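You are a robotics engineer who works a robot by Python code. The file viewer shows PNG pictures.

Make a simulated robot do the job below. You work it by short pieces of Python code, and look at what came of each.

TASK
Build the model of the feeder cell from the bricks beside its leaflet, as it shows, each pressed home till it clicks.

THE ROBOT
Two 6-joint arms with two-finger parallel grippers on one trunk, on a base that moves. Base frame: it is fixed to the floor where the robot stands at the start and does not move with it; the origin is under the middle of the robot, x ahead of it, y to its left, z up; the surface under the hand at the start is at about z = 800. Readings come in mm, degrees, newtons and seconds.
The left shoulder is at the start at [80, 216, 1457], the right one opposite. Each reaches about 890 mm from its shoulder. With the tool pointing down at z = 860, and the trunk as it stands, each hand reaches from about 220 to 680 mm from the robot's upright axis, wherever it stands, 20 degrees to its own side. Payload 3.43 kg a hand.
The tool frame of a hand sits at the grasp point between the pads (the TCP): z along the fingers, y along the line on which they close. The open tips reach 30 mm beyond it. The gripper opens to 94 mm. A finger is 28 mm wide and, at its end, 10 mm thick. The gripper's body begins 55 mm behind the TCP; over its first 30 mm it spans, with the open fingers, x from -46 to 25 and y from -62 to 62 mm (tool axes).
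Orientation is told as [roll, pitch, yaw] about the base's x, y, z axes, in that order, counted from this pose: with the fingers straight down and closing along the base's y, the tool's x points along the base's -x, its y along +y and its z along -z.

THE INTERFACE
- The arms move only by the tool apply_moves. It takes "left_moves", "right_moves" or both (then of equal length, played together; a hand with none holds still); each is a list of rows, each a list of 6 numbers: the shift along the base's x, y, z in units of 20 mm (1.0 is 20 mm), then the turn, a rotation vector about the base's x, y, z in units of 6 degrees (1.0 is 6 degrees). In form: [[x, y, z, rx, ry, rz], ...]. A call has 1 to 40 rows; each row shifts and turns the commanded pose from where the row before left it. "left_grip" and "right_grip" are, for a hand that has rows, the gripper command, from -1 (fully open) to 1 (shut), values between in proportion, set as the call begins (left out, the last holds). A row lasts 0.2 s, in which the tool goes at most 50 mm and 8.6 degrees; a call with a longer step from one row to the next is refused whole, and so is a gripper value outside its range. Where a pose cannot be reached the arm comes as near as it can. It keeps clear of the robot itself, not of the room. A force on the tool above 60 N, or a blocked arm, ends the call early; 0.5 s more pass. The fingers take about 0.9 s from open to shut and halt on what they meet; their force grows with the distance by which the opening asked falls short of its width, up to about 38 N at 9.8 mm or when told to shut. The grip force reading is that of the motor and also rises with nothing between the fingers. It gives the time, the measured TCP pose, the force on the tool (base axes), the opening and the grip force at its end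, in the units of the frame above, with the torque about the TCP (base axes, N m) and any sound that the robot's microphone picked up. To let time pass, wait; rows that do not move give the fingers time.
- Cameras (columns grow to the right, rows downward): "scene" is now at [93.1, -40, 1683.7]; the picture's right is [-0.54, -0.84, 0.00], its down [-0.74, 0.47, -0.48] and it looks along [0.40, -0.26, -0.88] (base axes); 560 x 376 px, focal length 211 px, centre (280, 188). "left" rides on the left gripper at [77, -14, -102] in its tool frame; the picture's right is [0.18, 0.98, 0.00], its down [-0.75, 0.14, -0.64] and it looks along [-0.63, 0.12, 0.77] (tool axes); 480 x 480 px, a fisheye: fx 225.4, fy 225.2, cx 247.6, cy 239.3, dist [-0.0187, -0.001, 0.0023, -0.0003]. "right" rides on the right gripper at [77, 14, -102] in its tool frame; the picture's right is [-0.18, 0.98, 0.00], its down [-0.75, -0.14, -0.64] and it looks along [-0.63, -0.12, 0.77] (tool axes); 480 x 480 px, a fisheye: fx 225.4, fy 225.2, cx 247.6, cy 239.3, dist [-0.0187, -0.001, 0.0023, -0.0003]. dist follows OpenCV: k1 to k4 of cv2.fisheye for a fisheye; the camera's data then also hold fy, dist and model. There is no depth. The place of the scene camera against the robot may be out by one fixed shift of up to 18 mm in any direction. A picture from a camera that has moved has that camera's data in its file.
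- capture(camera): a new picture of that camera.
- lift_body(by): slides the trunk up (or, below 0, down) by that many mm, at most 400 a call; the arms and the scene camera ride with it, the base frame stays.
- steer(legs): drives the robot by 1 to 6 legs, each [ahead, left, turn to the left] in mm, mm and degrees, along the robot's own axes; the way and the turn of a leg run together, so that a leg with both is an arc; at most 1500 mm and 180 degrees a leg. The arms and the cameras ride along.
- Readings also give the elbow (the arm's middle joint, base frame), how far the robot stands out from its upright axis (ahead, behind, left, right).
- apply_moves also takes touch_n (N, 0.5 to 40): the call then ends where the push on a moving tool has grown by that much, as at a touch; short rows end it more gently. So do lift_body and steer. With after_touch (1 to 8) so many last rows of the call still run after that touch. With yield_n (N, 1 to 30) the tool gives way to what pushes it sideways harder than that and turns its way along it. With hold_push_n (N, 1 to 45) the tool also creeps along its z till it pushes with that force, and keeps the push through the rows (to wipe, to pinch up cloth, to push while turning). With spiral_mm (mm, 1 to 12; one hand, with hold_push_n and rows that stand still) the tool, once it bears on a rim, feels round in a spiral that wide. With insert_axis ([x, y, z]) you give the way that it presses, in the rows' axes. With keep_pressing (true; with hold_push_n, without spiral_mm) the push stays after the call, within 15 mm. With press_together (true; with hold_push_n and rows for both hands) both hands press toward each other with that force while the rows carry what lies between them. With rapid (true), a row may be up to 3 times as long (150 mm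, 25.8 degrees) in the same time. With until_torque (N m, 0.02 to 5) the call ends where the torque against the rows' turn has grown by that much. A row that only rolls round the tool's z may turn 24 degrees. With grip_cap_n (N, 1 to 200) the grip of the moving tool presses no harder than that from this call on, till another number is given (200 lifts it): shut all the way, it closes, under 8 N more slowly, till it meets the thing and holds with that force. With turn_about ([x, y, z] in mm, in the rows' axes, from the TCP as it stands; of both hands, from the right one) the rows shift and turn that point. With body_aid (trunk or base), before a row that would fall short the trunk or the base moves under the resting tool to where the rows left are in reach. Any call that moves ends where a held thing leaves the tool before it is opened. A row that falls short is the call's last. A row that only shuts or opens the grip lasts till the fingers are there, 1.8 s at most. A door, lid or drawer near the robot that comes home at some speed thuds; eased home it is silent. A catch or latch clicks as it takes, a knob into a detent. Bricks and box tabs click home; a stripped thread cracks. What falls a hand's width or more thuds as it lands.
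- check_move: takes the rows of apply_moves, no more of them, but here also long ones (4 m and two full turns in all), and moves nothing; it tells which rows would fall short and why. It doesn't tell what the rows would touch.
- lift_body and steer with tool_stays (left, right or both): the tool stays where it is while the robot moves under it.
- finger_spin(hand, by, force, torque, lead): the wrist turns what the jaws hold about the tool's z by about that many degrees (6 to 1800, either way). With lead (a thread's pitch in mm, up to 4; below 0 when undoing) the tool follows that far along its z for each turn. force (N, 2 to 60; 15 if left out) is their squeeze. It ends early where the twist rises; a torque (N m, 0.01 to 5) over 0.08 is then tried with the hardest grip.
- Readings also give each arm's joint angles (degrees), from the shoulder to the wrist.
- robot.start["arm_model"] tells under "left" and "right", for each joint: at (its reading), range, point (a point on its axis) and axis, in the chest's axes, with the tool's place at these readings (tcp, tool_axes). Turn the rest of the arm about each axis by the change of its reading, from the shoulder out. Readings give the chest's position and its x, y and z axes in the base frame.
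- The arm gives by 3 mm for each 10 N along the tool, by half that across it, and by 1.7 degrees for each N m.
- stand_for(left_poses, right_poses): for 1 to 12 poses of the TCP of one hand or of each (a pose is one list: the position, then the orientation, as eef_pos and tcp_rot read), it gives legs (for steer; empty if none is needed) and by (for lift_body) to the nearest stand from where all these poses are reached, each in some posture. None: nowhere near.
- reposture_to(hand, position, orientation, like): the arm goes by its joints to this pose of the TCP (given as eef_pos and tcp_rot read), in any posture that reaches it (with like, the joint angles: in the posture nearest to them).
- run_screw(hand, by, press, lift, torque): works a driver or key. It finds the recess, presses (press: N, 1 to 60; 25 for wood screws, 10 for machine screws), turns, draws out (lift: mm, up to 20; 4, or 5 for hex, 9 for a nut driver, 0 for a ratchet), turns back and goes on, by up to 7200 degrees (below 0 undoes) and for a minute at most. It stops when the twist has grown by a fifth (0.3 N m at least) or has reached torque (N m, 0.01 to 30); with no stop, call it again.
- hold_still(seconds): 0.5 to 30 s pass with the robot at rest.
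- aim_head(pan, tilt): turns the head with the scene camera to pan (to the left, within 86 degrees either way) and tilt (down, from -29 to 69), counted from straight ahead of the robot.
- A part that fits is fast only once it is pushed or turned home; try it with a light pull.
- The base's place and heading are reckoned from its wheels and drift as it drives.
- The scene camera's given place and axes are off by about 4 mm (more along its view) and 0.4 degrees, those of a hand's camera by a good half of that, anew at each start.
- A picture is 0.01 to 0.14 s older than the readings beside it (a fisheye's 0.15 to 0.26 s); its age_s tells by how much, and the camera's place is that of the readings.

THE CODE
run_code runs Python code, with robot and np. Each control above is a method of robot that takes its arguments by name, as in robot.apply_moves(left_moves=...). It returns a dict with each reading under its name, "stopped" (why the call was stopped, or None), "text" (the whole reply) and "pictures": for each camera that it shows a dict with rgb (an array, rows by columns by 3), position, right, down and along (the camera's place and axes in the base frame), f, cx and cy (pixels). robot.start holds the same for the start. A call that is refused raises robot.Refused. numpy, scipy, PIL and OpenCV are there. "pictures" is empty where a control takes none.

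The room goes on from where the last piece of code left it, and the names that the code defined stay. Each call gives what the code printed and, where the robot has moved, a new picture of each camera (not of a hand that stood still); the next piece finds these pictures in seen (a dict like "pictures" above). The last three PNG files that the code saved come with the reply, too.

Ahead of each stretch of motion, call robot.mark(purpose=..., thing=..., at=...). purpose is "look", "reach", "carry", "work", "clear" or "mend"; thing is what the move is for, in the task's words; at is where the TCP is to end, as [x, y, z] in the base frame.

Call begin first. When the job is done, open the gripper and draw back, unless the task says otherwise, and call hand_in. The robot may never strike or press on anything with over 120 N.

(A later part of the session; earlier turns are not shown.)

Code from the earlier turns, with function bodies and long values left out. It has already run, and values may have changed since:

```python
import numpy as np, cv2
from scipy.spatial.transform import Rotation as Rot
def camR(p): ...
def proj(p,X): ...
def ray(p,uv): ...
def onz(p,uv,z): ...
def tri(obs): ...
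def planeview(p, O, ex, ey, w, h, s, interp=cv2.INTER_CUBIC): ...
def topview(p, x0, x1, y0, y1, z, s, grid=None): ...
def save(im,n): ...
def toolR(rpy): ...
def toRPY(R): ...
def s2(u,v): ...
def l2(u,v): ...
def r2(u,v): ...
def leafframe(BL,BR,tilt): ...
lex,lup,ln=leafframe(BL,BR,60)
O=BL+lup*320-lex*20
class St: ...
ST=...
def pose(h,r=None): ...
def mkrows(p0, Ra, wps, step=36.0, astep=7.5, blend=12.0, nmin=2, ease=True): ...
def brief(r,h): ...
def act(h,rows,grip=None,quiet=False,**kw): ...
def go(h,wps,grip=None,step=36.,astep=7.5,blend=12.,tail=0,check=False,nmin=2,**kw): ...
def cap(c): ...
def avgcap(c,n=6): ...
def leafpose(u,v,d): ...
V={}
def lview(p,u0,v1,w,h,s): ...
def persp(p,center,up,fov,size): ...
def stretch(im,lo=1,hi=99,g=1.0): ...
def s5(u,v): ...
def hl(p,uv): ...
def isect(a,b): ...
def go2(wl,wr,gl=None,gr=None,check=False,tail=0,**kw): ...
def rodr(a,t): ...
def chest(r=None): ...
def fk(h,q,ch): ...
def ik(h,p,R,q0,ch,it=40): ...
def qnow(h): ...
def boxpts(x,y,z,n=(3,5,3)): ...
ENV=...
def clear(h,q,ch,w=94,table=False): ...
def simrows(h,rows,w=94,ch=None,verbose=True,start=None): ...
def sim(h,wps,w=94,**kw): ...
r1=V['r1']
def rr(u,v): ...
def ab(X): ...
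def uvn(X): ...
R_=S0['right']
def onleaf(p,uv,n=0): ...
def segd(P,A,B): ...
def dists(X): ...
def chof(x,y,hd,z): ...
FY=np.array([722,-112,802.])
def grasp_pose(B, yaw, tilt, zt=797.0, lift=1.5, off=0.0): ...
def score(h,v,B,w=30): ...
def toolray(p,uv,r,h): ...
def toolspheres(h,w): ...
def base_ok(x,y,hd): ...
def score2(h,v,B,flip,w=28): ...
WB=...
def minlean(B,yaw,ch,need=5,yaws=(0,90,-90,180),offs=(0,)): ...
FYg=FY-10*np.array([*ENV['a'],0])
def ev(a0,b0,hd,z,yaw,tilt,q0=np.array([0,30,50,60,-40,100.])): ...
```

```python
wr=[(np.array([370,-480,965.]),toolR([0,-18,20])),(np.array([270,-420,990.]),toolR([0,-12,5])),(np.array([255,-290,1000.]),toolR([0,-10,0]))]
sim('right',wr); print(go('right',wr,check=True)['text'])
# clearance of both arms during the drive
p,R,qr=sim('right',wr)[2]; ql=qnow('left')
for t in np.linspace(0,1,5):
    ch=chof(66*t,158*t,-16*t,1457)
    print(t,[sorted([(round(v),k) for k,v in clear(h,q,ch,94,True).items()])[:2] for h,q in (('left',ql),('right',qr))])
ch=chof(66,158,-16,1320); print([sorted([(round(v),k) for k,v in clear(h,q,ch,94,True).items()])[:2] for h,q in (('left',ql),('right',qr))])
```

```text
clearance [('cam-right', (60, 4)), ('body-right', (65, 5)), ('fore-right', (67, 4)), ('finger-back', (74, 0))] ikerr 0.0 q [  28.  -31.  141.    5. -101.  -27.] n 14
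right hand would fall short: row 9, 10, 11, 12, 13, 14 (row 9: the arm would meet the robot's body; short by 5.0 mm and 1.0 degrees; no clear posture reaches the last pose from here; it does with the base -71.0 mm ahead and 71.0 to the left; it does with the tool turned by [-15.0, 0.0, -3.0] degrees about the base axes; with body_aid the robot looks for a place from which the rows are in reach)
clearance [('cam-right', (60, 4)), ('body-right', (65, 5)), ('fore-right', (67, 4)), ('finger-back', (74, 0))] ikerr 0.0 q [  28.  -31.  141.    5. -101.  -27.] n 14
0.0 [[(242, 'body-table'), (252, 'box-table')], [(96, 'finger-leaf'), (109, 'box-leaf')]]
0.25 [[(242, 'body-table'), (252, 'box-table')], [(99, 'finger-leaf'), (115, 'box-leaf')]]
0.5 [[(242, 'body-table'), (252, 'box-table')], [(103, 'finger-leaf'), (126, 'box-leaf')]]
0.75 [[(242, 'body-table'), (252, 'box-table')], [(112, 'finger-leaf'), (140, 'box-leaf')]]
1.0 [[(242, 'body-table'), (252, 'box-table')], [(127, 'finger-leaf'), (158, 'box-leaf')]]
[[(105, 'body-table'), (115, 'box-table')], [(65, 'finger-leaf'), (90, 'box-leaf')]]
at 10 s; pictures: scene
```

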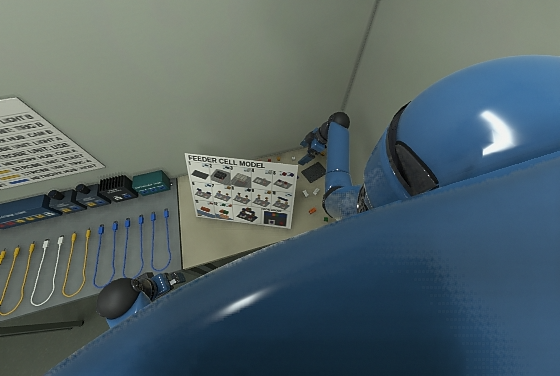

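```python
def chk(h,poses):
    p,R=pose(h); rows=[]
    for P,Q in poses:
        rows.append([float(v) for v in list((np.array(P)-p)/20)+list(Rot.from_matrix(Q@R.T).as_rotvec(degrees=True)/6)]); p,R=np.array(P,float),Q
    return robot.check_move(**{h+'_moves':rows})['text']
for z in (830,900):
  for y in (-150,-220,-280,-340):
    out=[]
    for x in (190,220,250,280):
        t=chk('right',[([350,y,z],toolR([0,0,-30])),([x,y,z],toolR([0,0,-30]))]); out.append((x,'ok' if 'every' in t else t[t.find('(')+8:][:45]))
    print(z,y,out)
```

```text
830 -150 [(190, 'ok'), (220, 'ok'), (250, 'ok'), (280, 'ok')]
830 -220 [(190, 'ok'), (220, 'ok'), (250, 'ok'), (280, 'ok')]
830 -280 [(190, "the arm would meet the robot's body; short by"), (220, "the arm would meet the robot's body; short by"), (250, "the arm would meet the robot's body; short by"), (280, 'ok')]
830 -340 [(190, "the arm would meet the robot's body; short by"), (220, "the arm would meet the robot's body; short by"), (250, "the arm would meet the robot's body; short by"), (280, "the arm would meet the robot's body; short by")]
900 -150 [(190, 'ok'), (220, 'ok'), (250, 'ok'), (280, 'ok')]
900 -220 [(190, 'ok'), (220, 'ok'), (250, 'ok'), (280, 'ok')]
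900 -280 [(190, "the arm would meet the robot's body; short by"), (220, "the arm would meet the robot's body; short by"), (250, "the arm would meet the robot's body; short by"), (280, 'ok')]
900 -340 [(190, "the arm would meet the robot's body; short by"), (220, "the arm would meet the robot's body; short by"), (250, "the arm would meet the robot's body; short by"), (280, "the arm would meet the robot's body; short by")]
at 10 s; pictures: scene
```

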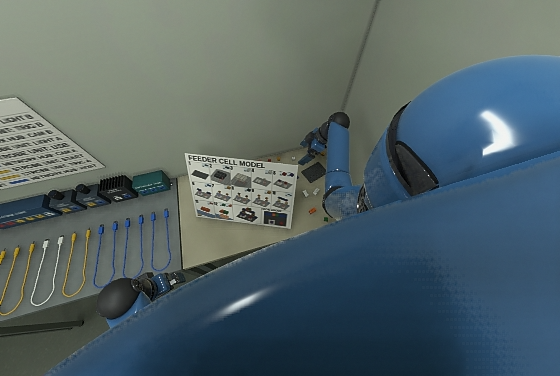

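```python
wr=[(np.array([390,-470,960.]),toolR([0,-16,20])),(np.array([305,-385,980.]),toolR([0,-6,0])),(np.array([285,-250,990.]),toolR([0,-4,0]))]
m,e,(p,R,qr)=sim('right',wr); t=go('right',wr,check=True)['text']; print(t)
ch=chof(66,158,-16,1320); print([sorted([(round(v),k) for k,v in clear(h,q,ch,94,True).items()])[:2] for h,q in (('left',ql),('right',qr))])
if 'every' in t and m>25:
    robot.mark(purpose='clear',thing='right hand, before the drive',at=[285,-250,990])
    go('right',wr,tail=1)
    V['r2']=avgcap('right',4)
```

```text
clearance [('finger-leaf', (41, 9)), ('box-leaf', (55, 9)), ('body-leaf', (61, 7)), ('finger-back', (73, 0))] ikerr 0.0 q [  10.  -24.  136.    1. -108.  -10.] n 14
right hand would fall short: row 11, 12, 13, 14 (row 11: the arm would meet the robot's body; short by 30.0 mm and 0.0 degrees; another posture of the arm reaches the last pose; with body_aid the robot looks for a place from which the rows are in reach)
[[(105, 'body-table'), (115, 'box-table')], [(35, 'finger-leaf'), (66, 'box-leaf')]]
at 10 s; pictures: scene
```

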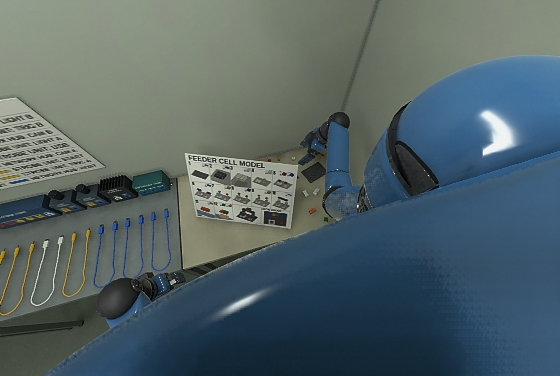

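```python
wr=[(np.array([400,-470,965.]),toolR([0,-16,20])),(np.array([305,-420,1000.]),toolR([0,-3,0]))]
m,e,(p,R,qr)=sim('right',wr); t=go('right',wr,check=True)['text']; print(t)
mm=[]
for s,z in [(0,1457),(.25,1457),(.5,1457),(.75,1457),(1,1457),(1,1320)]:
    ch=chof(66*s,158*s,-16*s,z); c=clear('right',qr,ch,94,True); mm.append(min(c.values())); print(s,z,sorted([(round(v),k) for k,v in c.items()])[:2])
if 'every' in t and min(mm)>25:
    robot.mark(purpose='clear',thing='right hand, before the drive',at=[305,-420,1000])
    go('right',wr,tail=1)
    V['r2']=avgcap('right',4)
```

```text
clearance [('finger-back', (72, 0)), ('body-leaf', (73, 6)), ('finger-leaf', (76, 7)), ('cam-right', (76, 2))] ikerr 0.0 q [  44.   -6.  123.    2. -115.  -43.] n 10
every row is in reach
0 1457 [(80, 'finger-leaf'), (82, 'body-leaf')]
0.25 1457 [(75, 'finger-leaf'), (83, 'box-leaf')]
0.5 1457 [(72, 'finger-leaf'), (85, 'box-leaf')]
0.75 1457 [(76, 'finger-leaf'), (92, 'box-leaf')]
1 1457 [(87, 'finger-leaf'), (104, 'box-leaf')]
1 1320 [(46, 'finger-leaf'), (57, 'body-leaf')]
t=12.7 right [ 303.6 -420.1  999.9] [ 0.1 -3.2  0.2] F [-0.1, 0.3, 0.3] M [0.03, 0.0, 0.02] w 94.1 gf 0.1 stop None
    right joints allow a turn about the tool's z of: [210.0, -130.0]
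at 13 s; pictures: scene, right
```

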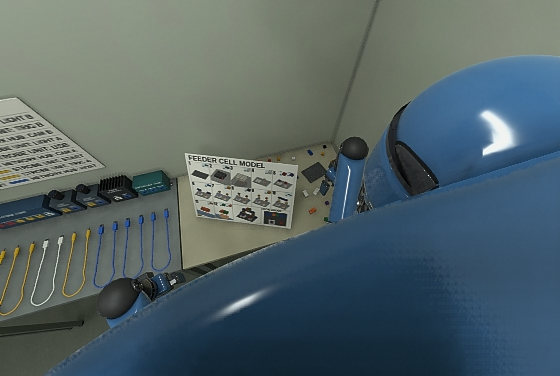

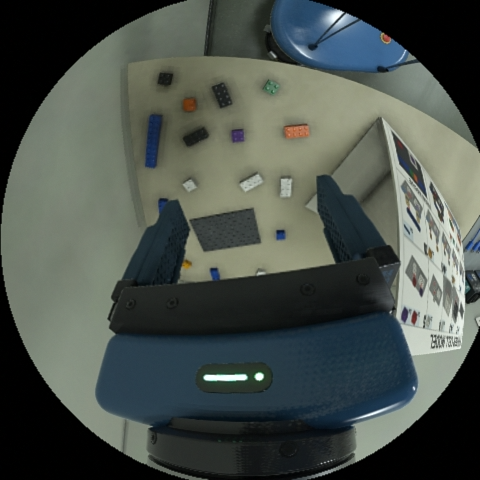

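```python
r2p=V['r2']
pk=persp(r2p,[577,-684,1150],[0,0,1],30,600); save(stretch(pk['rgb'],20,99),'a.png')
pk2=persp(R_,[577,-684,880],[0,0,1],30,600); save(stretch(pk2['rgb'],30,99),'b.png')
pk3=persp(V['l1'],[577,-684,1200],[0,0,1],30,600); 
save(np.hstack([stretch(pk['rgb'],30,99),stretch(pk2['rgb'],30,99),stretch(pk3['rgb'],30,99)]),'a.png')
save(topview(r2p,150,600,-650,-200,806.6,2.8,50),'b.png')
```

```text
at 13 s; pictures: a.png, b.png
```

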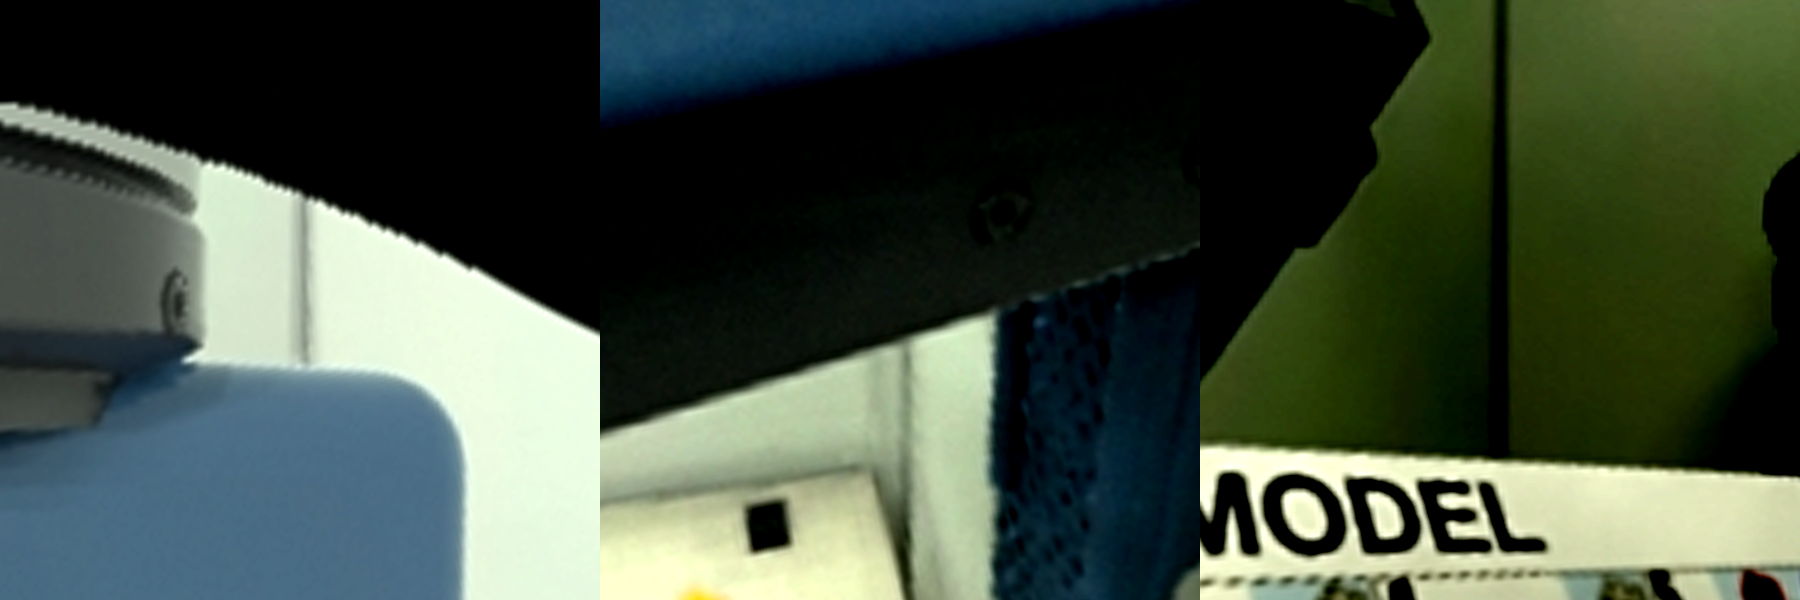

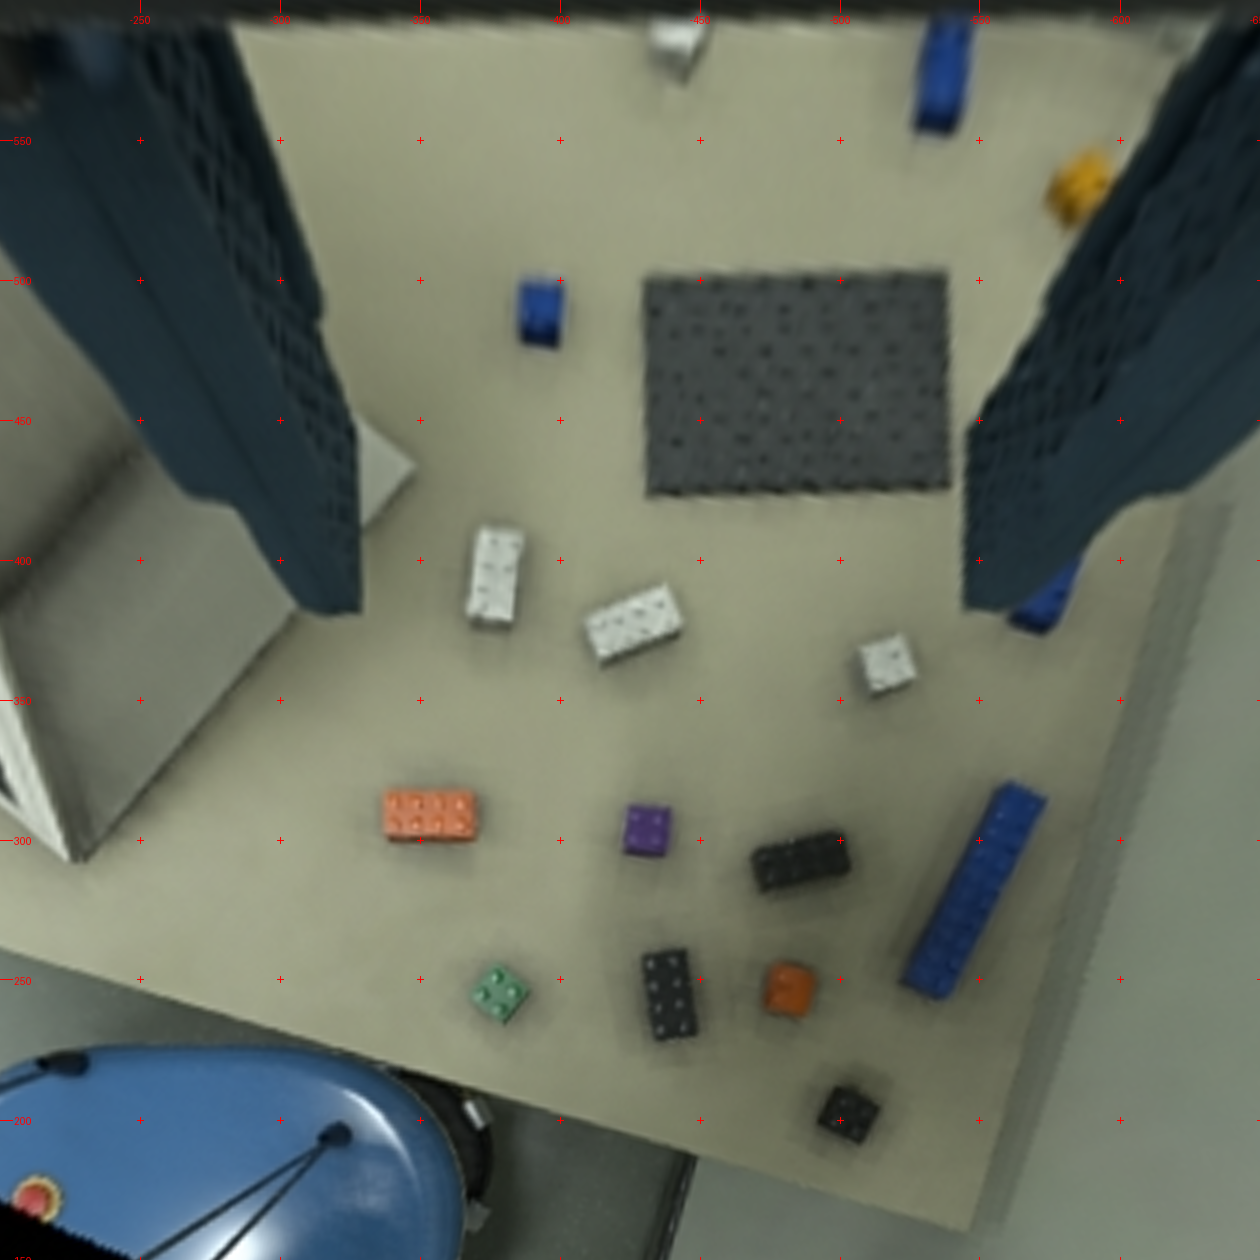

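```python
ENV['right']=-499.; ENV['zt']=796.
robot.mark(purpose='reach',thing='yellow 2x2 brick behind the leaflet',at=[420,305,990])
r=robot.steer(legs=[[52,165,-16]]); ST.last=r; print(r['text'])
```

```text
time: 14.4
left_eef_pos: [427.3, 302.9, 991.9]
left_tcp_rot: [0.5, -9.6, -16.5]
left_force: [-0.1, -0.4, 0.0]
left_moment: [0.03, -0.03, 0.04]
left_gripper_width: 93.9
left_grasp_force: 0.1
left_joint angles: [7.1, -25.5, 0.0, 136.4, 0.8, -101.5, -7.0]
left_elbow: [89.2, 362.9, 1112.1]
right_eef_pos: [246.9, -331.9, 1000.1]
right_tcp_rot: [0.2, -3.3, -15.8]
right_force: [0.3, 1.2, -0.1]
right_moment: [0.03, 0.0, -0.03]
right_gripper_width: 94.1
right_grasp_force: 0.0
right_joint angles: [43.8, -6.5, 0.0, 123.9, 2.5, -115.0, -43.1]
right_elbow: [88.8, -65.3, 1091.9]
trunk travel left (down, up): [-788.0, 52.0]
robot x, y, heading: [77.0, 158.1, -16.4]
stands out: [350.0, 371.0, 361.0, 484.0]
chest position: [72.1, 155.0, 1455.9]
chest axes: [[0.96, -0.2802, 0.0012], [0.2802, 0.9599, 0.003], [-0.002, -0.0026, 1.0]]
head pan, tilt: [-32.4, 61.3]
at 14 s; pictures: scene, right, left
```

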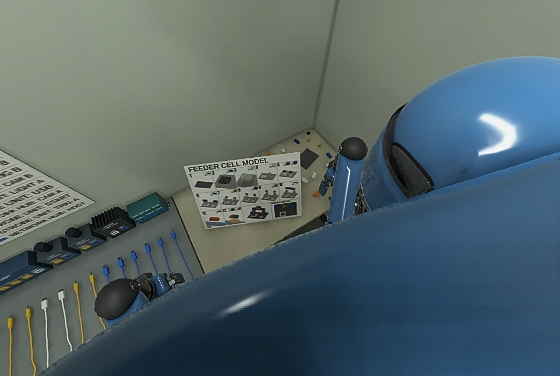

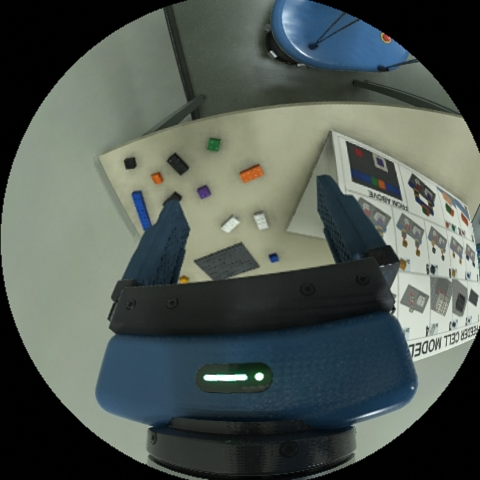

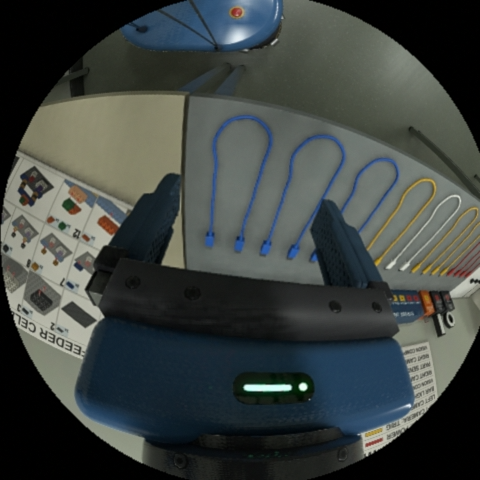

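```python
V['r3']=avgcap('right',4); V['l5']=avgcap('left',4)
a=topview(V['r3'],180,540,-620,-200,805.6,2.5,50); b=topview(V['r2'],180,540,-620,-200,805.6,2.5,50)
save(((a.astype(int)+b)//2).astype(np.uint8),'a.png')
save(planeview(V['l5'],O,lex,-lup,460,340,2),'b.png')
FLIP=np.diag([-1,-1,1.])
def fy_pose(B,yaw,tilt,off=6,zt=796.):
    p,R=grasp_pose(B,yaw,tilt,zt=zt,off=off); return p,R@FLIP
pg,Rg=fy_pose(FYg,-78,-60)
print(pg,toRPY(Rg))
ch0=chest()
for dz in (-90,-110,-130):
    ch=(ch0[0]+[0,0,dz],ch0[1]); q=np.array([-14,33,43,65,-47,97.]); print('dz',dz)
    for back in (0,40,80,120,160,200):
        p=pg-back*Rg[:,2]
        q,e=ik('left',p,Rg,q,ch); c=clear('left',q,ch,40,True)
        print('  ',back,np.round(p),round(e),np.round(q),sorted([(round(v),k) for k,v in c.items()])[:4])
```

```text
[708.23576597 -89.68586548 824.62435565] [1.27222187e-14 6.00000000e+01 1.02000000e+02]
dz -90
   0 [708. -90. 825.] 5 [-13.  43.  14.  79. -41.  74.] [(-1, 'finger-back'), (12, 'body-back'), (16, 'fore-leaf'), (17, 'body-strut')]
   40 [701. -56. 845.] 0 [-10.  30.  44.  64. -49.  94.] [(14, 'finger-back'), (21, 'flange-leaf'), (26, 'body-back'), (28, 'finger-strut')]
   80 [694. -22. 865.] 0 [ -7.  23.  59.  59. -56. 101.] [(4, 'body-leaf'), (19, 'cam-leaf'), (24, 'flange-leaf'), (30, 'finger-back')]
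   120 [687.  12. 885.] 0 [ -3.  19.  69.  57. -62. 105.] [(3, 'body-leaf'), (22, 'finger-leaf'), (31, 'cam-leaf'), (35, 'box-leaf')]
   160 [679.  46. 905.] 0 [  1.  15.  78.  56. -68. 108.] [(19, 'finger-leaf'), (21, 'body-leaf'), (45, 'box-leaf'), (49, 'box-hub')]
   200 [672.  80. 925.] 0 [  5.  13.  85.  56. -74. 109.] [(20, 'finger-leaf'), (60, 'body-leaf'), (68, 'box-hub'), (72, 'body-hub')]
dz -110
   0 [708. -90. 825.] 0 [-13.  37.  31.  69. -44.  89.] [(-2, 'finger-back'), (9, 'body-back'), (16, 'box-table'), (16, 'fore-leaf')]
   40 [701. -56. 845.] 0 [-10.  28.  51.  60. -52. 100.] [(14, 'finger-back'), (21, 'flange-leaf'), (26, 'body-back'), (28, 'finger-strut')]
   80 [694. -22. 865.] 0 [ -7.  22.  64.  57. -58. 106.] [(4, 'body-leaf'), (19, 'cam-leaf'), (24, 'flange-leaf'), (30, 'finger-back')]
   120 [687.  12. 885.] 0 [ -3.  18.  74.  55. -64. 109.] [(3, 'body-leaf'), (22, 'finger-leaf'), (31, 'cam-leaf'), (35, 'box-leaf')]
   160 [679.  46. 905.] 0 [  1.  15.  82.  55. -70. 111.] [(19, 'finger-leaf'), (21, 'body-leaf'), (45, 'box-leaf'), (49, 'box-hub')]
   200 [672.  80. 925.] 0 [  5.  13.  88.  55. -76. 112.] [(20, 'finger-leaf'), (60, 'body-leaf'), (68, 'box-hub'), (72, 'body-hub')]
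dz -130
   0 [708. -90. 825.] 0 [-13.  34.  41.  63. -47.  97.] [(-2, 'finger-back'), (9, 'body-back'), (16, 'box-table'), (16, 'fore-leaf')]
   40 [701. -56. 845.] 0 [-10.  26.  57.  57. -54. 105.] [(14, 'finger-back'), (21, 'flange-leaf'), (26, 'body-back'), (28, 'finger-strut')]
   80 [694. -22. 865.] 0 [ -7.  22.  68.  55. -60. 109.] [(4, 'body-leaf'), (19, 'cam-leaf'), (24, 'flange-leaf'), (30, 'finger-back')]
   120 [687.  12. 885.] 0 [ -3.  18.  77.  54. -66. 112.] [(3, 'body-leaf'), (22, 'finger-leaf'), (31, 'cam-leaf'), (35, 'box-leaf')]
   160 [679.  46. 905.] 0 [  1.  15.  85.  54. -72. 114.] [(19, 'finger-leaf'), (21, 'body-leaf'), (45, 'box-leaf'), (49, 'box-hub')]
   200 [672.  80. 925.] 0 [  5.  13.  92.  54. -78. 115.] [(20, 'finger-leaf'), (60, 'body-leaf'), (68, 'box-hub'), (72, 'body-hub')]
at 14 s; pictures: a.png, b.png
```

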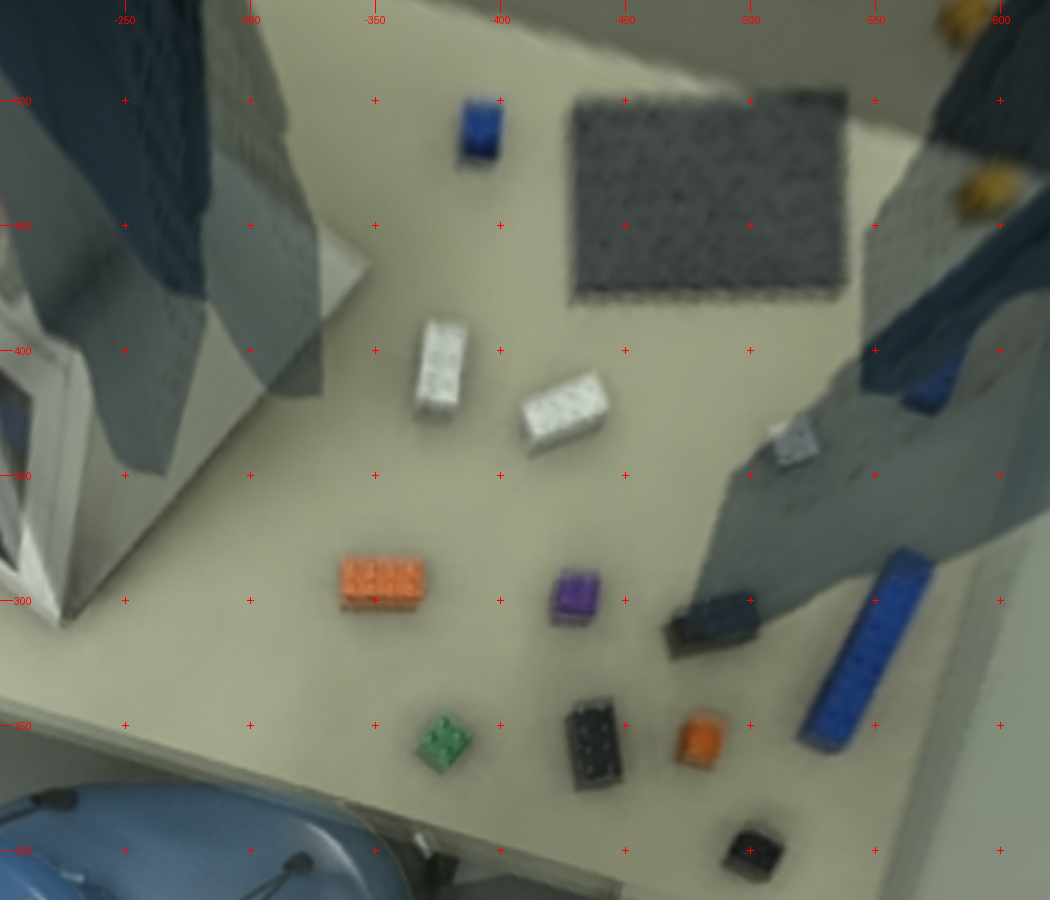

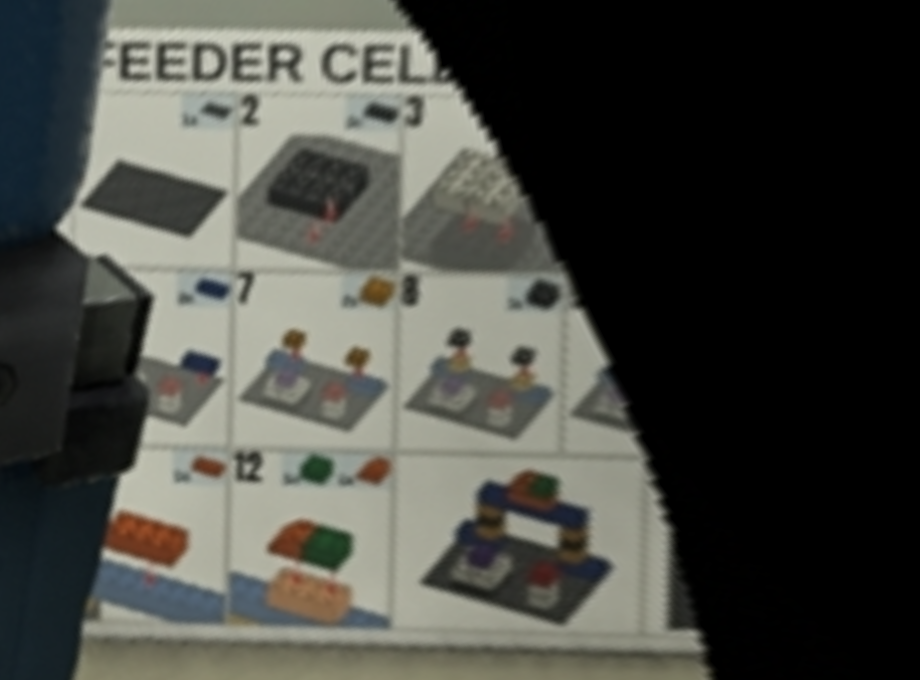

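```python
def gripval(w): return 1-2*w/94.
def RF(yaw,tilt): return toolR([0,tilt,yaw])@FLIP
A0=np.array([682,125,925.]); RA=RF(-82,-56)
wl=[(A0+[0,0,125],RA)]
m,e,st=sim('left',wl,94); t=go('left',wl,check=True)['text']; print(t)
ch0=chest()
for dz in (0,-60,-125):
    print(sorted([(round(v),k) for k,v in clear('left',st[2],(ch0[0]+[0,0,dz],ch0[1]),40,True).items()])[:3],sorted([(round(v),k) for k,v in clear('right',qnow('right'),(ch0[0]+[0,0,dz],ch0[1]),94,True).items()])[:2])
if 'every' in t and m>20:
    robot.mark(purpose='reach',thing='yellow 2x2 brick behind the leaflet',at=list(A0))
    go('left',wl,grip=gripval(36))
    r=robot.lift_body(by=-125); ST.last=r; brief(r,'left'); print(r['chest position'])
    V['l6']=avgcap('left',4)
    save(cv2.resize(V['l6']['rgb'],None,fx=2.5,fy=2.5,interpolation=cv2.INTER_CUBIC),'a.png')
```

```text
clearance [('finger-back', (59, 18)), ('finger-leaf', (71, 18)), ('body-back', (79, 18)), ('cam-back', (106, 18))] ikerr 15.3 q [ 10.  16.  89.  54. -87. 110.] n 19
left hand would fall short: row 6, 7, 9 (row 6: joint 5 at its end (1 is at the shoulder); short by 19.0 mm and 7.0 degrees; another posture of the arm reaches the last pose; with body_aid the robot looks for a place from which the rows are in reach)
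[(71, 'finger-leaf'), (83, 'finger-back'), (89, 'body-back')] [(83, 'finger-leaf'), (101, 'box-leaf')]
[(55, 'finger-leaf'), (83, 'finger-back'), (89, 'body-back')] [(59, 'finger-leaf'), (78, 'box-leaf')]
[(46, 'finger-hub'), (52, 'finger-leaf'), (71, 'box-hub')] [(45, 'finger-leaf'), (59, 'body-leaf')]
at 14 s; pictures: scene
```

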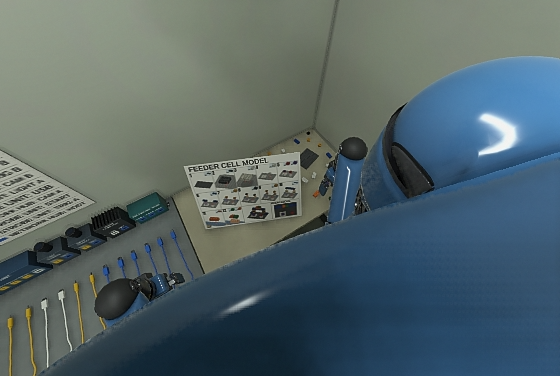

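```python
def jway(h,P,R,qg,n=8,q0=None):
    ch=chest(); q0=qnow(h) if q0 is None else q0; q1,e=ik(h,np.array(P,float),R,qg,ch); assert e<1,e
    W=[fk(h,q0+(q1-q0)*t,ch)[:2] for t in np.linspace(0,1,n+1)[1:-1]]
    return [(p,Rot.from_matrix(Q).as_matrix()) for p,Q in W]+[(np.array(P,float),R)]
wl=jway('left',A0+[0,0,125],RA,np.array([10,16,89,54,-87,110.]))
print([np.round(w[0]) for w in wl])
m,e,st=sim('left',wl,94); t=go('left',wl,check=True)['text']; print(t)
if 'every' in t and m>20:
    robot.mark(purpose='reach',thing='yellow 2x2 brick behind the leaflet',at=list(A0))
    go('left',wl,grip=gripval(36))
    r=robot.lift_body(by=-125); ST.last=r; brief(r,'left'); print(r['chest position'])
    V['l6']=avgcap('left',4)
    save(cv2.resize(V['l6']['rgb'],None,fx=2.5,fy=2.5,interpolation=cv2.INTER_CUBIC),'a.png')
```

```text
[array([459., 276., 979.]), array([491., 250., 973.]), array([523., 224., 973.]), array([556., 200., 978.]), array([588., 178., 988.]), array([ 619.,  158., 1004.]), array([ 651.,  140., 1025.]), array([ 682.,  125., 1050.])]
clearance [('finger-back', (59, 19)), ('finger-leaf', (71, 19)), ('body-back', (79, 19)), ('cam-back', (106, 19))] ikerr 0.0 q [ 10.  16.  89.  54. -87. 110.] n 20
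every row is in reach
t=19.5 left [ 683.2  127.  1048.2] [-0.1 56.3 98.2] F [1.4, 0.6, 0.7] M [-0.02, 0.01, 0.01] w 36.4 gf 0.1 stop None
    left joints allow a turn about the tool's z of: [280.0, -60.0]
t=21.6 left [684.  127.5 924. ] [-0.2 56.2 98.1] F [-0.2, 0.3, 0.5] M [0.02, -0.02, 0.02] w 36.4 gf 0.0 stop None
[74.6, 158.8, 1334.2]
at 22 s; pictures: scene, right, left, a.png
```

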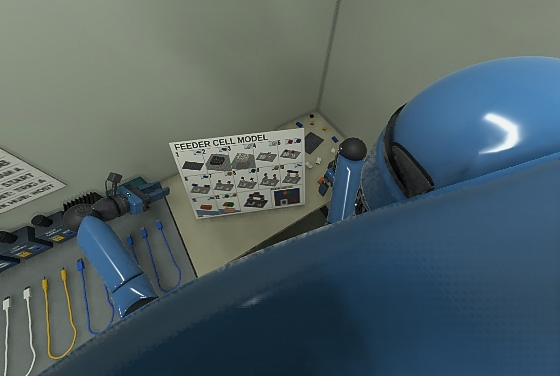

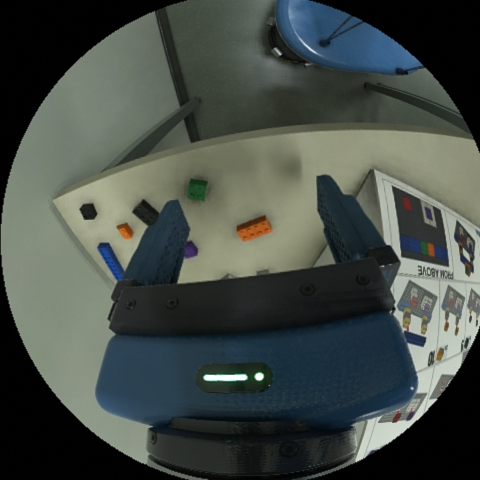

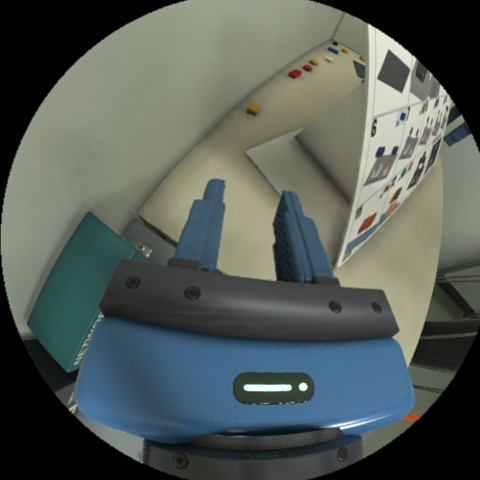

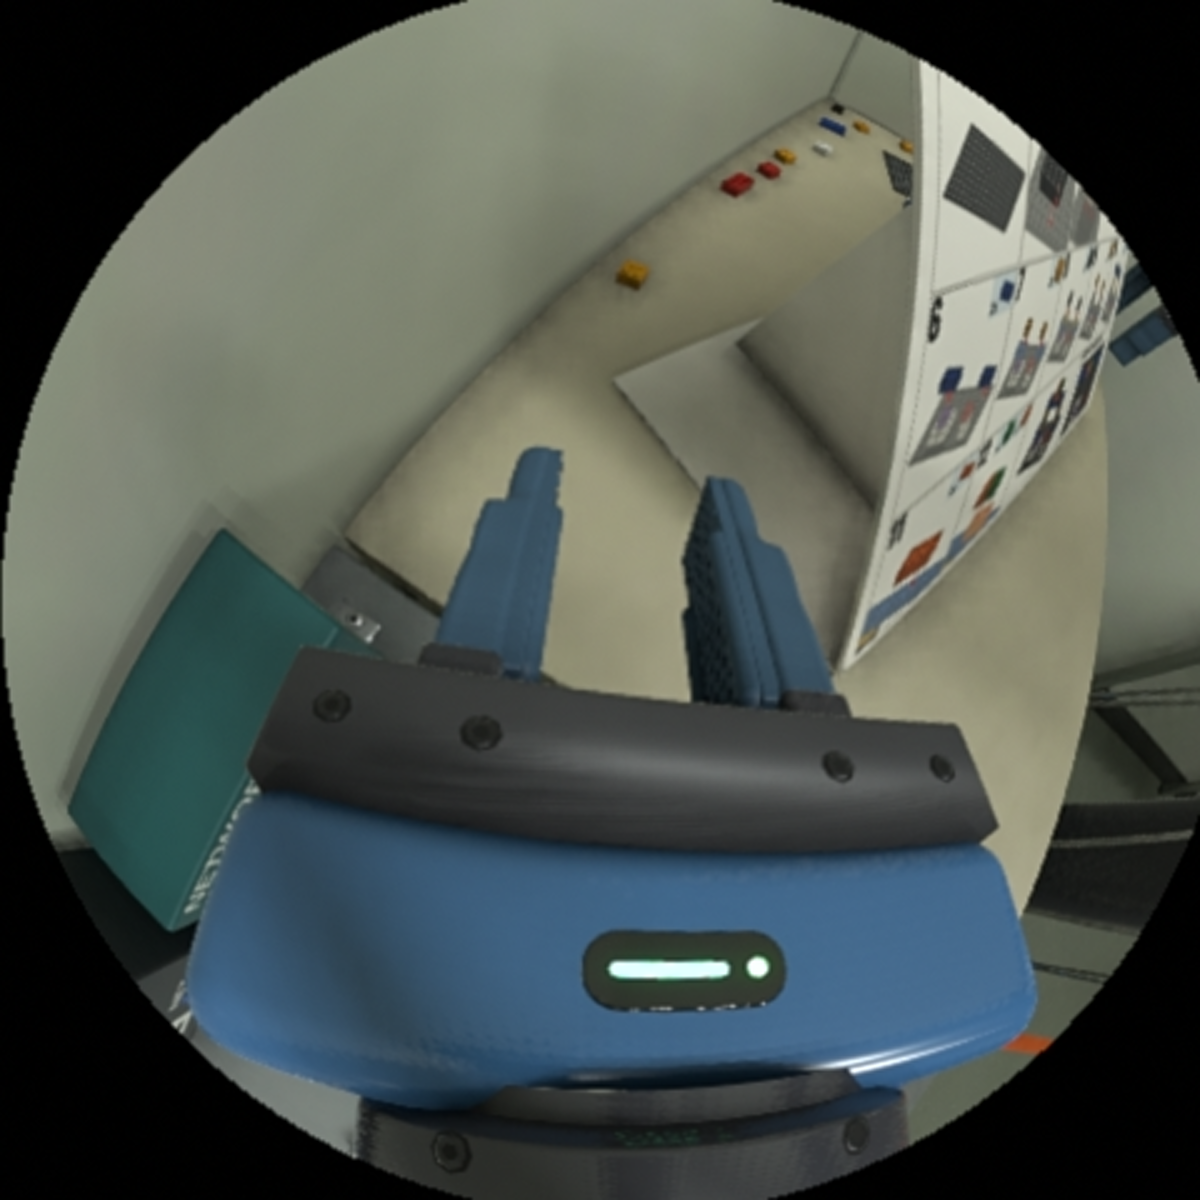

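```python
src4 = r'''
from scipy.ndimage import map_coordinates, gaussian_filter
from scipy.optimize import minimize
def Rz(a): return Rot.from_euler('z',a,degrees=True).as_matrix()
def box_edges(cam,C,R,nx,ny,h=9.6,slope=False):
    # C: centre of the bottom face; nx studs along R[:,0]; returns visible edges (world)
    a,b=nx*4-0.1,ny*4-0.1
    Vv=np.array([[-a,-b,0],[a,-b,0],[a,b,0],[-a,b,0],[-a,-b,h],[a,-b,h],[a,b,h],[-a,b,h]])
    F=[(4,5,6,7),(0,1,5,4),(1,2,6,5),(2,3,7,6),(3,0,4,7)]
    if slope:
        Vv=np.array([[-a,-b,0],[a,-b,0],[a,b,0],[-a,b,0],[0,-b,h],[a,-b,h],[a,b,h],[0,b,h],[-a,-b,1.7],[-a,b,1.7]])
        F=[(4,5,6,7),(0,1,5,4,8),(1,2,6,5),(2,3,9,7,6),(3,0,8,9),(8,4,7,9)]
    W=Vv@R.T+C; E={}
    for f in F:
        n=np.cross(W[f[1]]-W[f[0]],W[f[2]]-W[f[1]])
        if n@(cam-W[f[0]])>0:
            for i in range(len(f)):
                k=tuple(sorted((f[i],f[(i+1)%len(f)]))); E[k]=E.get(k,0)+1
    return [(W[i],W[j],c) for (i,j),c in E.items()]
def stud_centres(C,R,nx,ny,h=9.6):
    g=np.array([[(i-(nx-1)/2)*8,(j-(ny-1)/2)*8,h] for i in range(nx) for j in range(ny)]); return g@R.T+C
def prep(p,sg=0.6):
    if '_f' not in p or p.get('_sg')!=sg:
        p['_f']=[gaussian_filter(np.sqrt(p['rgb'][...,k].astype(float)+4)*12,sg) for k in range(3)]; p['_sg']=sg
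    return p['_f']
def samp(p,uv):
    return np.stack([map_coordinates(c,[uv[...,1],uv[...,0]],order=1,mode='nearest') for c in prep(p)],-1)
def edge_score(p,E,d=0.7,mask=None):
    if not E: return 0.
    t=np.linspace(0.1,0.9,9)[None,:,None]; A=np.array([e[0] for e in E])[:,None]; B=np.array([e[1] for e in E])[:,None]
    X=A+t*(B-A); u=proj(p,X); u2=proj(p,X+0.01*(B-A)); tg=u2-u; L=np.linalg.norm(tg,axis=-1,keepdims=True); n=np.stack([-tg[...,1],tg[...,0]],-1)/L
    g=samp(p,u+d*n)-samp(p,u-d*n)
    w=np.ones(u.shape[:2])
    if mask is not None: w=mask(X,u)*1.
    gm=np.linalg.norm((g*w[...,None]).mean(1),axis=-1)
    return float((gm**0.7*(L.mean(1)[:,0]*100)**0.8).sum())
def fit_brick(ps,xy,yaw,nx,ny,z,rng=3,arng=12,slope=False,fitz=False,h=9.6,mask=None):
    if isinstance(ps,dict): ps=[ps]
    def sc(v):
        C=np.array([v[0],v[1],v[3] if fitz else z]); R=Rz(v[2])
        return sum(edge_score(p,box_edges(p['position'],C,R,nx,ny,h,slope),mask=mask) for p in ps)
    G=[(sc([xy[0]+dx,xy[1]+dy,yaw+da,z]),xy[0]+dx,xy[1]+dy,yaw+da) for dx in np.arange(-rng,rng+.1,1.) for dy in np.arange(-rng,rng+.1,1.) for da in np.arange(-arng,arng+.1,6. if nx<6 else 2.)]
    G.sort(reverse=True); best=None
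    for g in G[:3]:
        x0=np.array(list(g[1:])+([z] if fitz else [])); st=np.diag([.5,.5,3,1][:len(x0)])
        r=minimize(lambda v:-sc(v),x0,method='Nelder-Mead',options=dict(initial_simplex=np.vstack([x0,x0+st]),xatol=.02,fatol=.01))
        if best is None or r.fun<best.fun: best=r
    return best.x
def draw_edges(q,E,col=(255,0,255),studs=None,R=None):
    im=q['rgb']
    for e in E:
        u=proj(q,np.array([e[0],e[1]])); cv2.line(im,tuple(np.round(u[0]*16).astype(int)),tuple(np.round(u[1]*16).astype(int)),col,1,cv2.LINE_AA,4)
    if studs is not None:
        R=np.eye(3) if R is None else R
        a=np.linspace(0,2*np.pi,24); ring=np.stack([2.4*np.cos(a),2.4*np.sin(a),np.full(24,1.7)],1)@R.T
        for s in studs:
            u=proj(q,s+ring); cv2.polylines(im,[np.round(u*16).astype(np.int32)],True,col,1,cv2.LINE_AA,4)
def persp(p,center,up,fov,size):
    c=np.asarray(center,float)-p['position']; c/=np.linalg.norm(c)
    r=np.cross(c,up); r/=np.linalg.norm(r); d=np.cross(c,r)
    f=size/2/np.tan(np.radians(fov/2))
    u,v=np.meshgrid(np.arange(size)-size/2,np.arange(size)-size/2)
    X=p['position']+100*(c+u[...,None]/f*r+v[...,None]/f*d)
    m=proj(p,X).astype(np.float32)
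    return dict(position=p['position'],right=r,down=d,along=c,f=f,cx=size/2,cy=size/2,rgb=cv2.remap(p['rgb'],m[...,0],m[...,1],cv2.INTER_CUBIC))
def zoom(p,C,mm,size=600,up=None,gamma=1.):
    D=np.linalg.norm(np.asarray(C)-p['position']); up=-np.asarray(p['down']) if up is None else up
    q=persp(p,C,up,2*np.degrees(np.arctan(mm/2/D)),size)
    if gamma!=1: q['rgb']=(255*(q['rgb']/255.)**gamma).astype(np.uint8)
    return q
def show_brick(p,v,nx,ny,z,mm=50,size=600,slope=False,up=None,gamma=1.):
    C=np.array([v[0],v[1],z]); R=Rz(v[2]); q=zoom(p,C+[0,0,5],mm,size,up,gamma)
    st=stud_centres(C,R,nx,ny); st=st[2:] if slope else st
    draw_edges(q,box_edges(p['position'],C,R,nx,ny,9.6,slope),studs=st); return q['rgb']
'''
open('h4.py','w').write(src4); exec(src4)
p=V['l6']
X=onz(p,r2(632,272),803); print(X,ab(X))
v=fit_brick(p,X[:2],0,2,2,796,rng=3,arng=42); print(v,ab(v))
for n,uv,z in [('edge',(345,535),796),('edge',(520,335),796),('edge',(700,180),796),('edge',(828,100),796),('stand c',(613,380),799),('strut tip',(738,343),799),('BL',(840,670),798),('hub top',(222,528),860),('hub top2',(342,625),860)]:
    X=onz(p,r2(*uv),z); print(n,np.round(X),ab(X),uvn(X))
for uv in [(920,60),(915,300),(880,520)]:
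    X=onleaf(p,r2(*uv),-2); print(np.round(X),uvn(X))
print('corner',isect(hl(p,r2(855,40)),hl(R_,r2(503,640))))
save(np.hstack([show_brick(p,v,2,2,796,60),zoom(p,[*v[:2],801],60)['rgb']]),'a.png')
```

```text
[ 718.66080115 -120.32532878  803.        ] [724.   83.4]
[ 718.00567529 -120.05296111   -8.55138431] [723.3  83.5]
edge [810.  98. 796.] [751.5 318.3] [-154.7   92.2 -173.8]
edge [767. -47. 796.] [750.5 167.3] [ -14.7  120.6 -222.8]
edge [ 697. -285.  796.] [748.8 -80.8] [ 215.3  167.1 -303.4]
edge [ 570. -687.  796.] [ 738.1 -502.8] [ 609.4  242.6 -434.1]
stand c [707. -29. 799.] [687.4 167.9] [   8.8   93.9 -170.6]
strut tip [642. -89. 799.] [641.8  92.5] [  95.9   87.2 -159. ]
BL [555.  95. 798.] [507.5 244.8] [ 6.3 -4.8 -1.7]
hub top [835. 128. 860.] [766.8 353.9] [-193.5  148.  -142.3]
hub top2 [768. 147. 860.] [697.  354.3] [-167.2  115.6  -86.3]
[ 652.    8. 1022.] [ 14.2 254.6  -2. ]
[625.  32. 960.] [ 12.2 182.2  -2. ]
[592.  60. 885.] [10.1 95.4 -2. ]
corner [ 572.00880597 -683.81309598]
at 22 s; pictures: a.png
```

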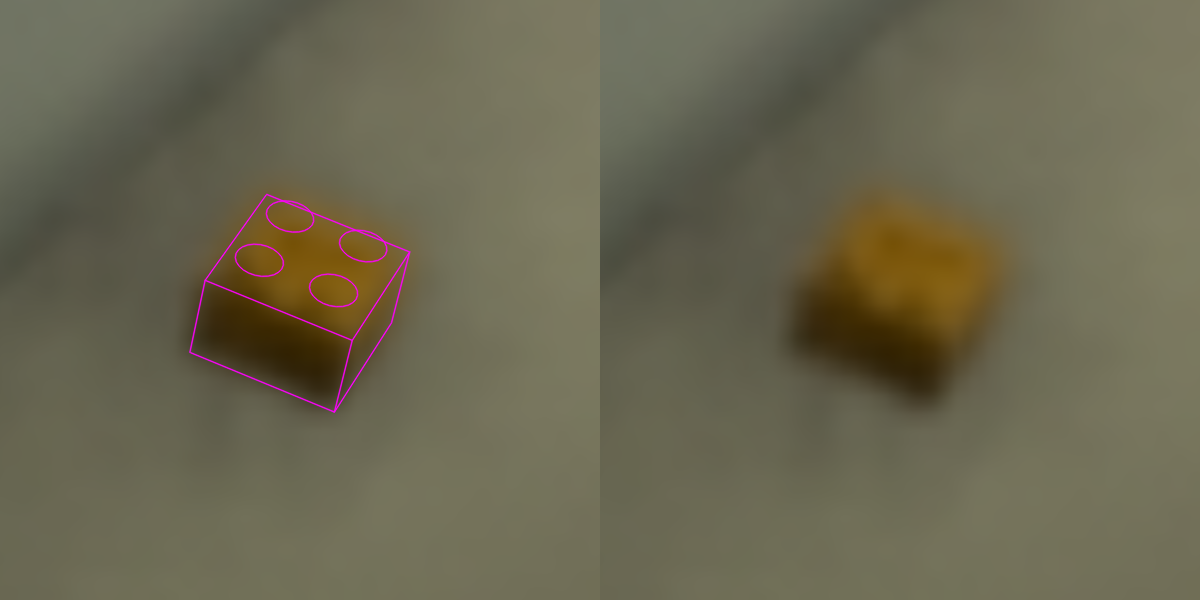

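```python
ENV['back']=749.
def fy_grasp(B,yaw,tilt,side=12,off=8,zt=796.,lift=1.5):
    s=np.array([np.cos(np.radians(yaw+90)),np.sin(np.radians(yaw+90)),0])
    p,R=grasp_pose(np.array([B[0],B[1],0])-side*s,yaw,tilt,zt=zt,off=off,lift=lift); return p,R@FLIP
for yaw in (-80,-84,-88):
    pg,Rg=fy_grasp(v,yaw,-60)
    q,e=ik('left',pg,Rg,np.array([-13,34,41,63,-47,97.]),chest()); c=clear('left',q,chest(),46,True)
    print(yaw,np.round(pg),round(e),np.round(q),sorted([(round(x),k) for k,x in c.items()])[:5])
pg,Rg=fy_grasp(v,-84,-60)
def ab2xy(a,b,z): return np.array([*(a*ENV['a']+b*ENV['b']),z])
print(ab(pg))
wl=[(ab2xy(676,255,885),RF(-86,-59)),(ab2xy(694,165,848),RF(-86,-60))]
sim('left',wl,46); sim('left',wl+[(pg,Rg)],46); print(go('left',wl+[(pg,Rg)],check=True)['text'])
```

```text
-80 [ 703. -104.  825.] 0 [-14.  37.  33.  67. -46.  91.] [(0, 'finger-back'), (6, 'fore-leaf'), (8, 'body-strut'), (12, 'body-back'), (16, 'box-table')]
-84 [ 704. -103.  825.] 0 [-13.  43.  23.  71. -48.  83.] [(1, 'finger-back'), (8, 'body-back'), (13, 'body-strut'), (13, 'fore-leaf'), (16, 'box-table')]
-88 [ 705. -103.  825.] 58 [-13.  47.  14.  73. -50.  76.] [(4, 'finger-back'), (7, 'body-back'), (18, 'body-strut'), (18, 'box-table'), (21, 'fore-leaf')]
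[705.4  95.7]
clearance [('finger-back', (13, 7)), ('box-hub', (14, 3)), ('body-back', (17, 7)), ('body-hub', (31, 3))] ikerr 0.0 q [ -6.  32.  47.  62. -62.  94.] n 8
clearance [('finger-back', (1, 9)), ('body-back', (8, 9)), ('body-strut', (13, 9)), ('fore-leaf', (13, 9))] ikerr 0.0 q [-13.  43.  23.  71. -48.  83.] n 10
every row is in reach
at 22 s; pictures: scene
```

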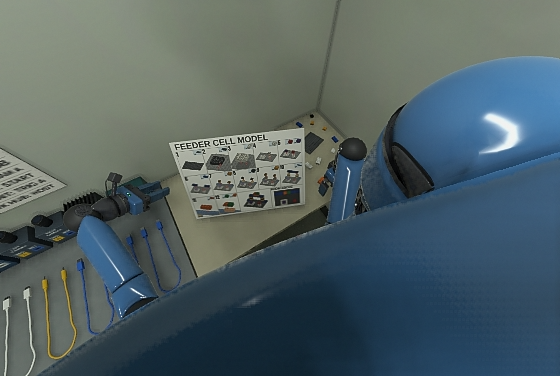

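```python
wl=[(ab2xy(674,255,896),RF(-85,-58)),(ab2xy(691,160,850),RF(-85,-60))]
m,e,_=sim('left',wl,46)
robot.mark(purpose='reach',thing='yellow 2x2 brick behind the leaflet',at=list(pg))
go('left',wl,grip=gripval(46),step=22,tail=1)
V['l7']=p=avgcap('left',5)
v2=fit_brick(p,v[:2],v[2],2,2,796,rng=5,arng=12); print(v2,ab(v2))
v3=fit_brick([p,V['l6']],v2[:2],v2[2],2,2,796,rng=1,arng=0,fitz=True); print(v3)
save(np.hstack([show_brick(p,v2,2,2,796,80),zoom(p,[*v2[:2],801],80)['rgb']]),'a.png')
save(topview(p,640,800,-200,20,796,5,20),'b.png')
```

```text
clearance [('finger-back', (15, 7)), ('body-back', (21, 7)), ('box-hub', (23, 3)), ('body-leaf', (29, 6))] ikerr 0.0 q [ -7.  31.  50.  61. -61.  96.] n 8
t=24.4 left [708.  -40.1 850.4] [ 0.4 59.9 95.4] F [0.2, 0.4, -0.2] M [0.02, -0.01, 0.02] w 46.3 gf 0.1 stop None
    left joints allow a turn about the tool's z of: [270.0, -70.0]
[ 717.35369517 -114.27134459   -9.86913733] [721.   88.9]
[ 717.35451057 -106.51996868   -8.67627923  806.70702725]
at 24 s; pictures: scene, left, a.png, b.png
```

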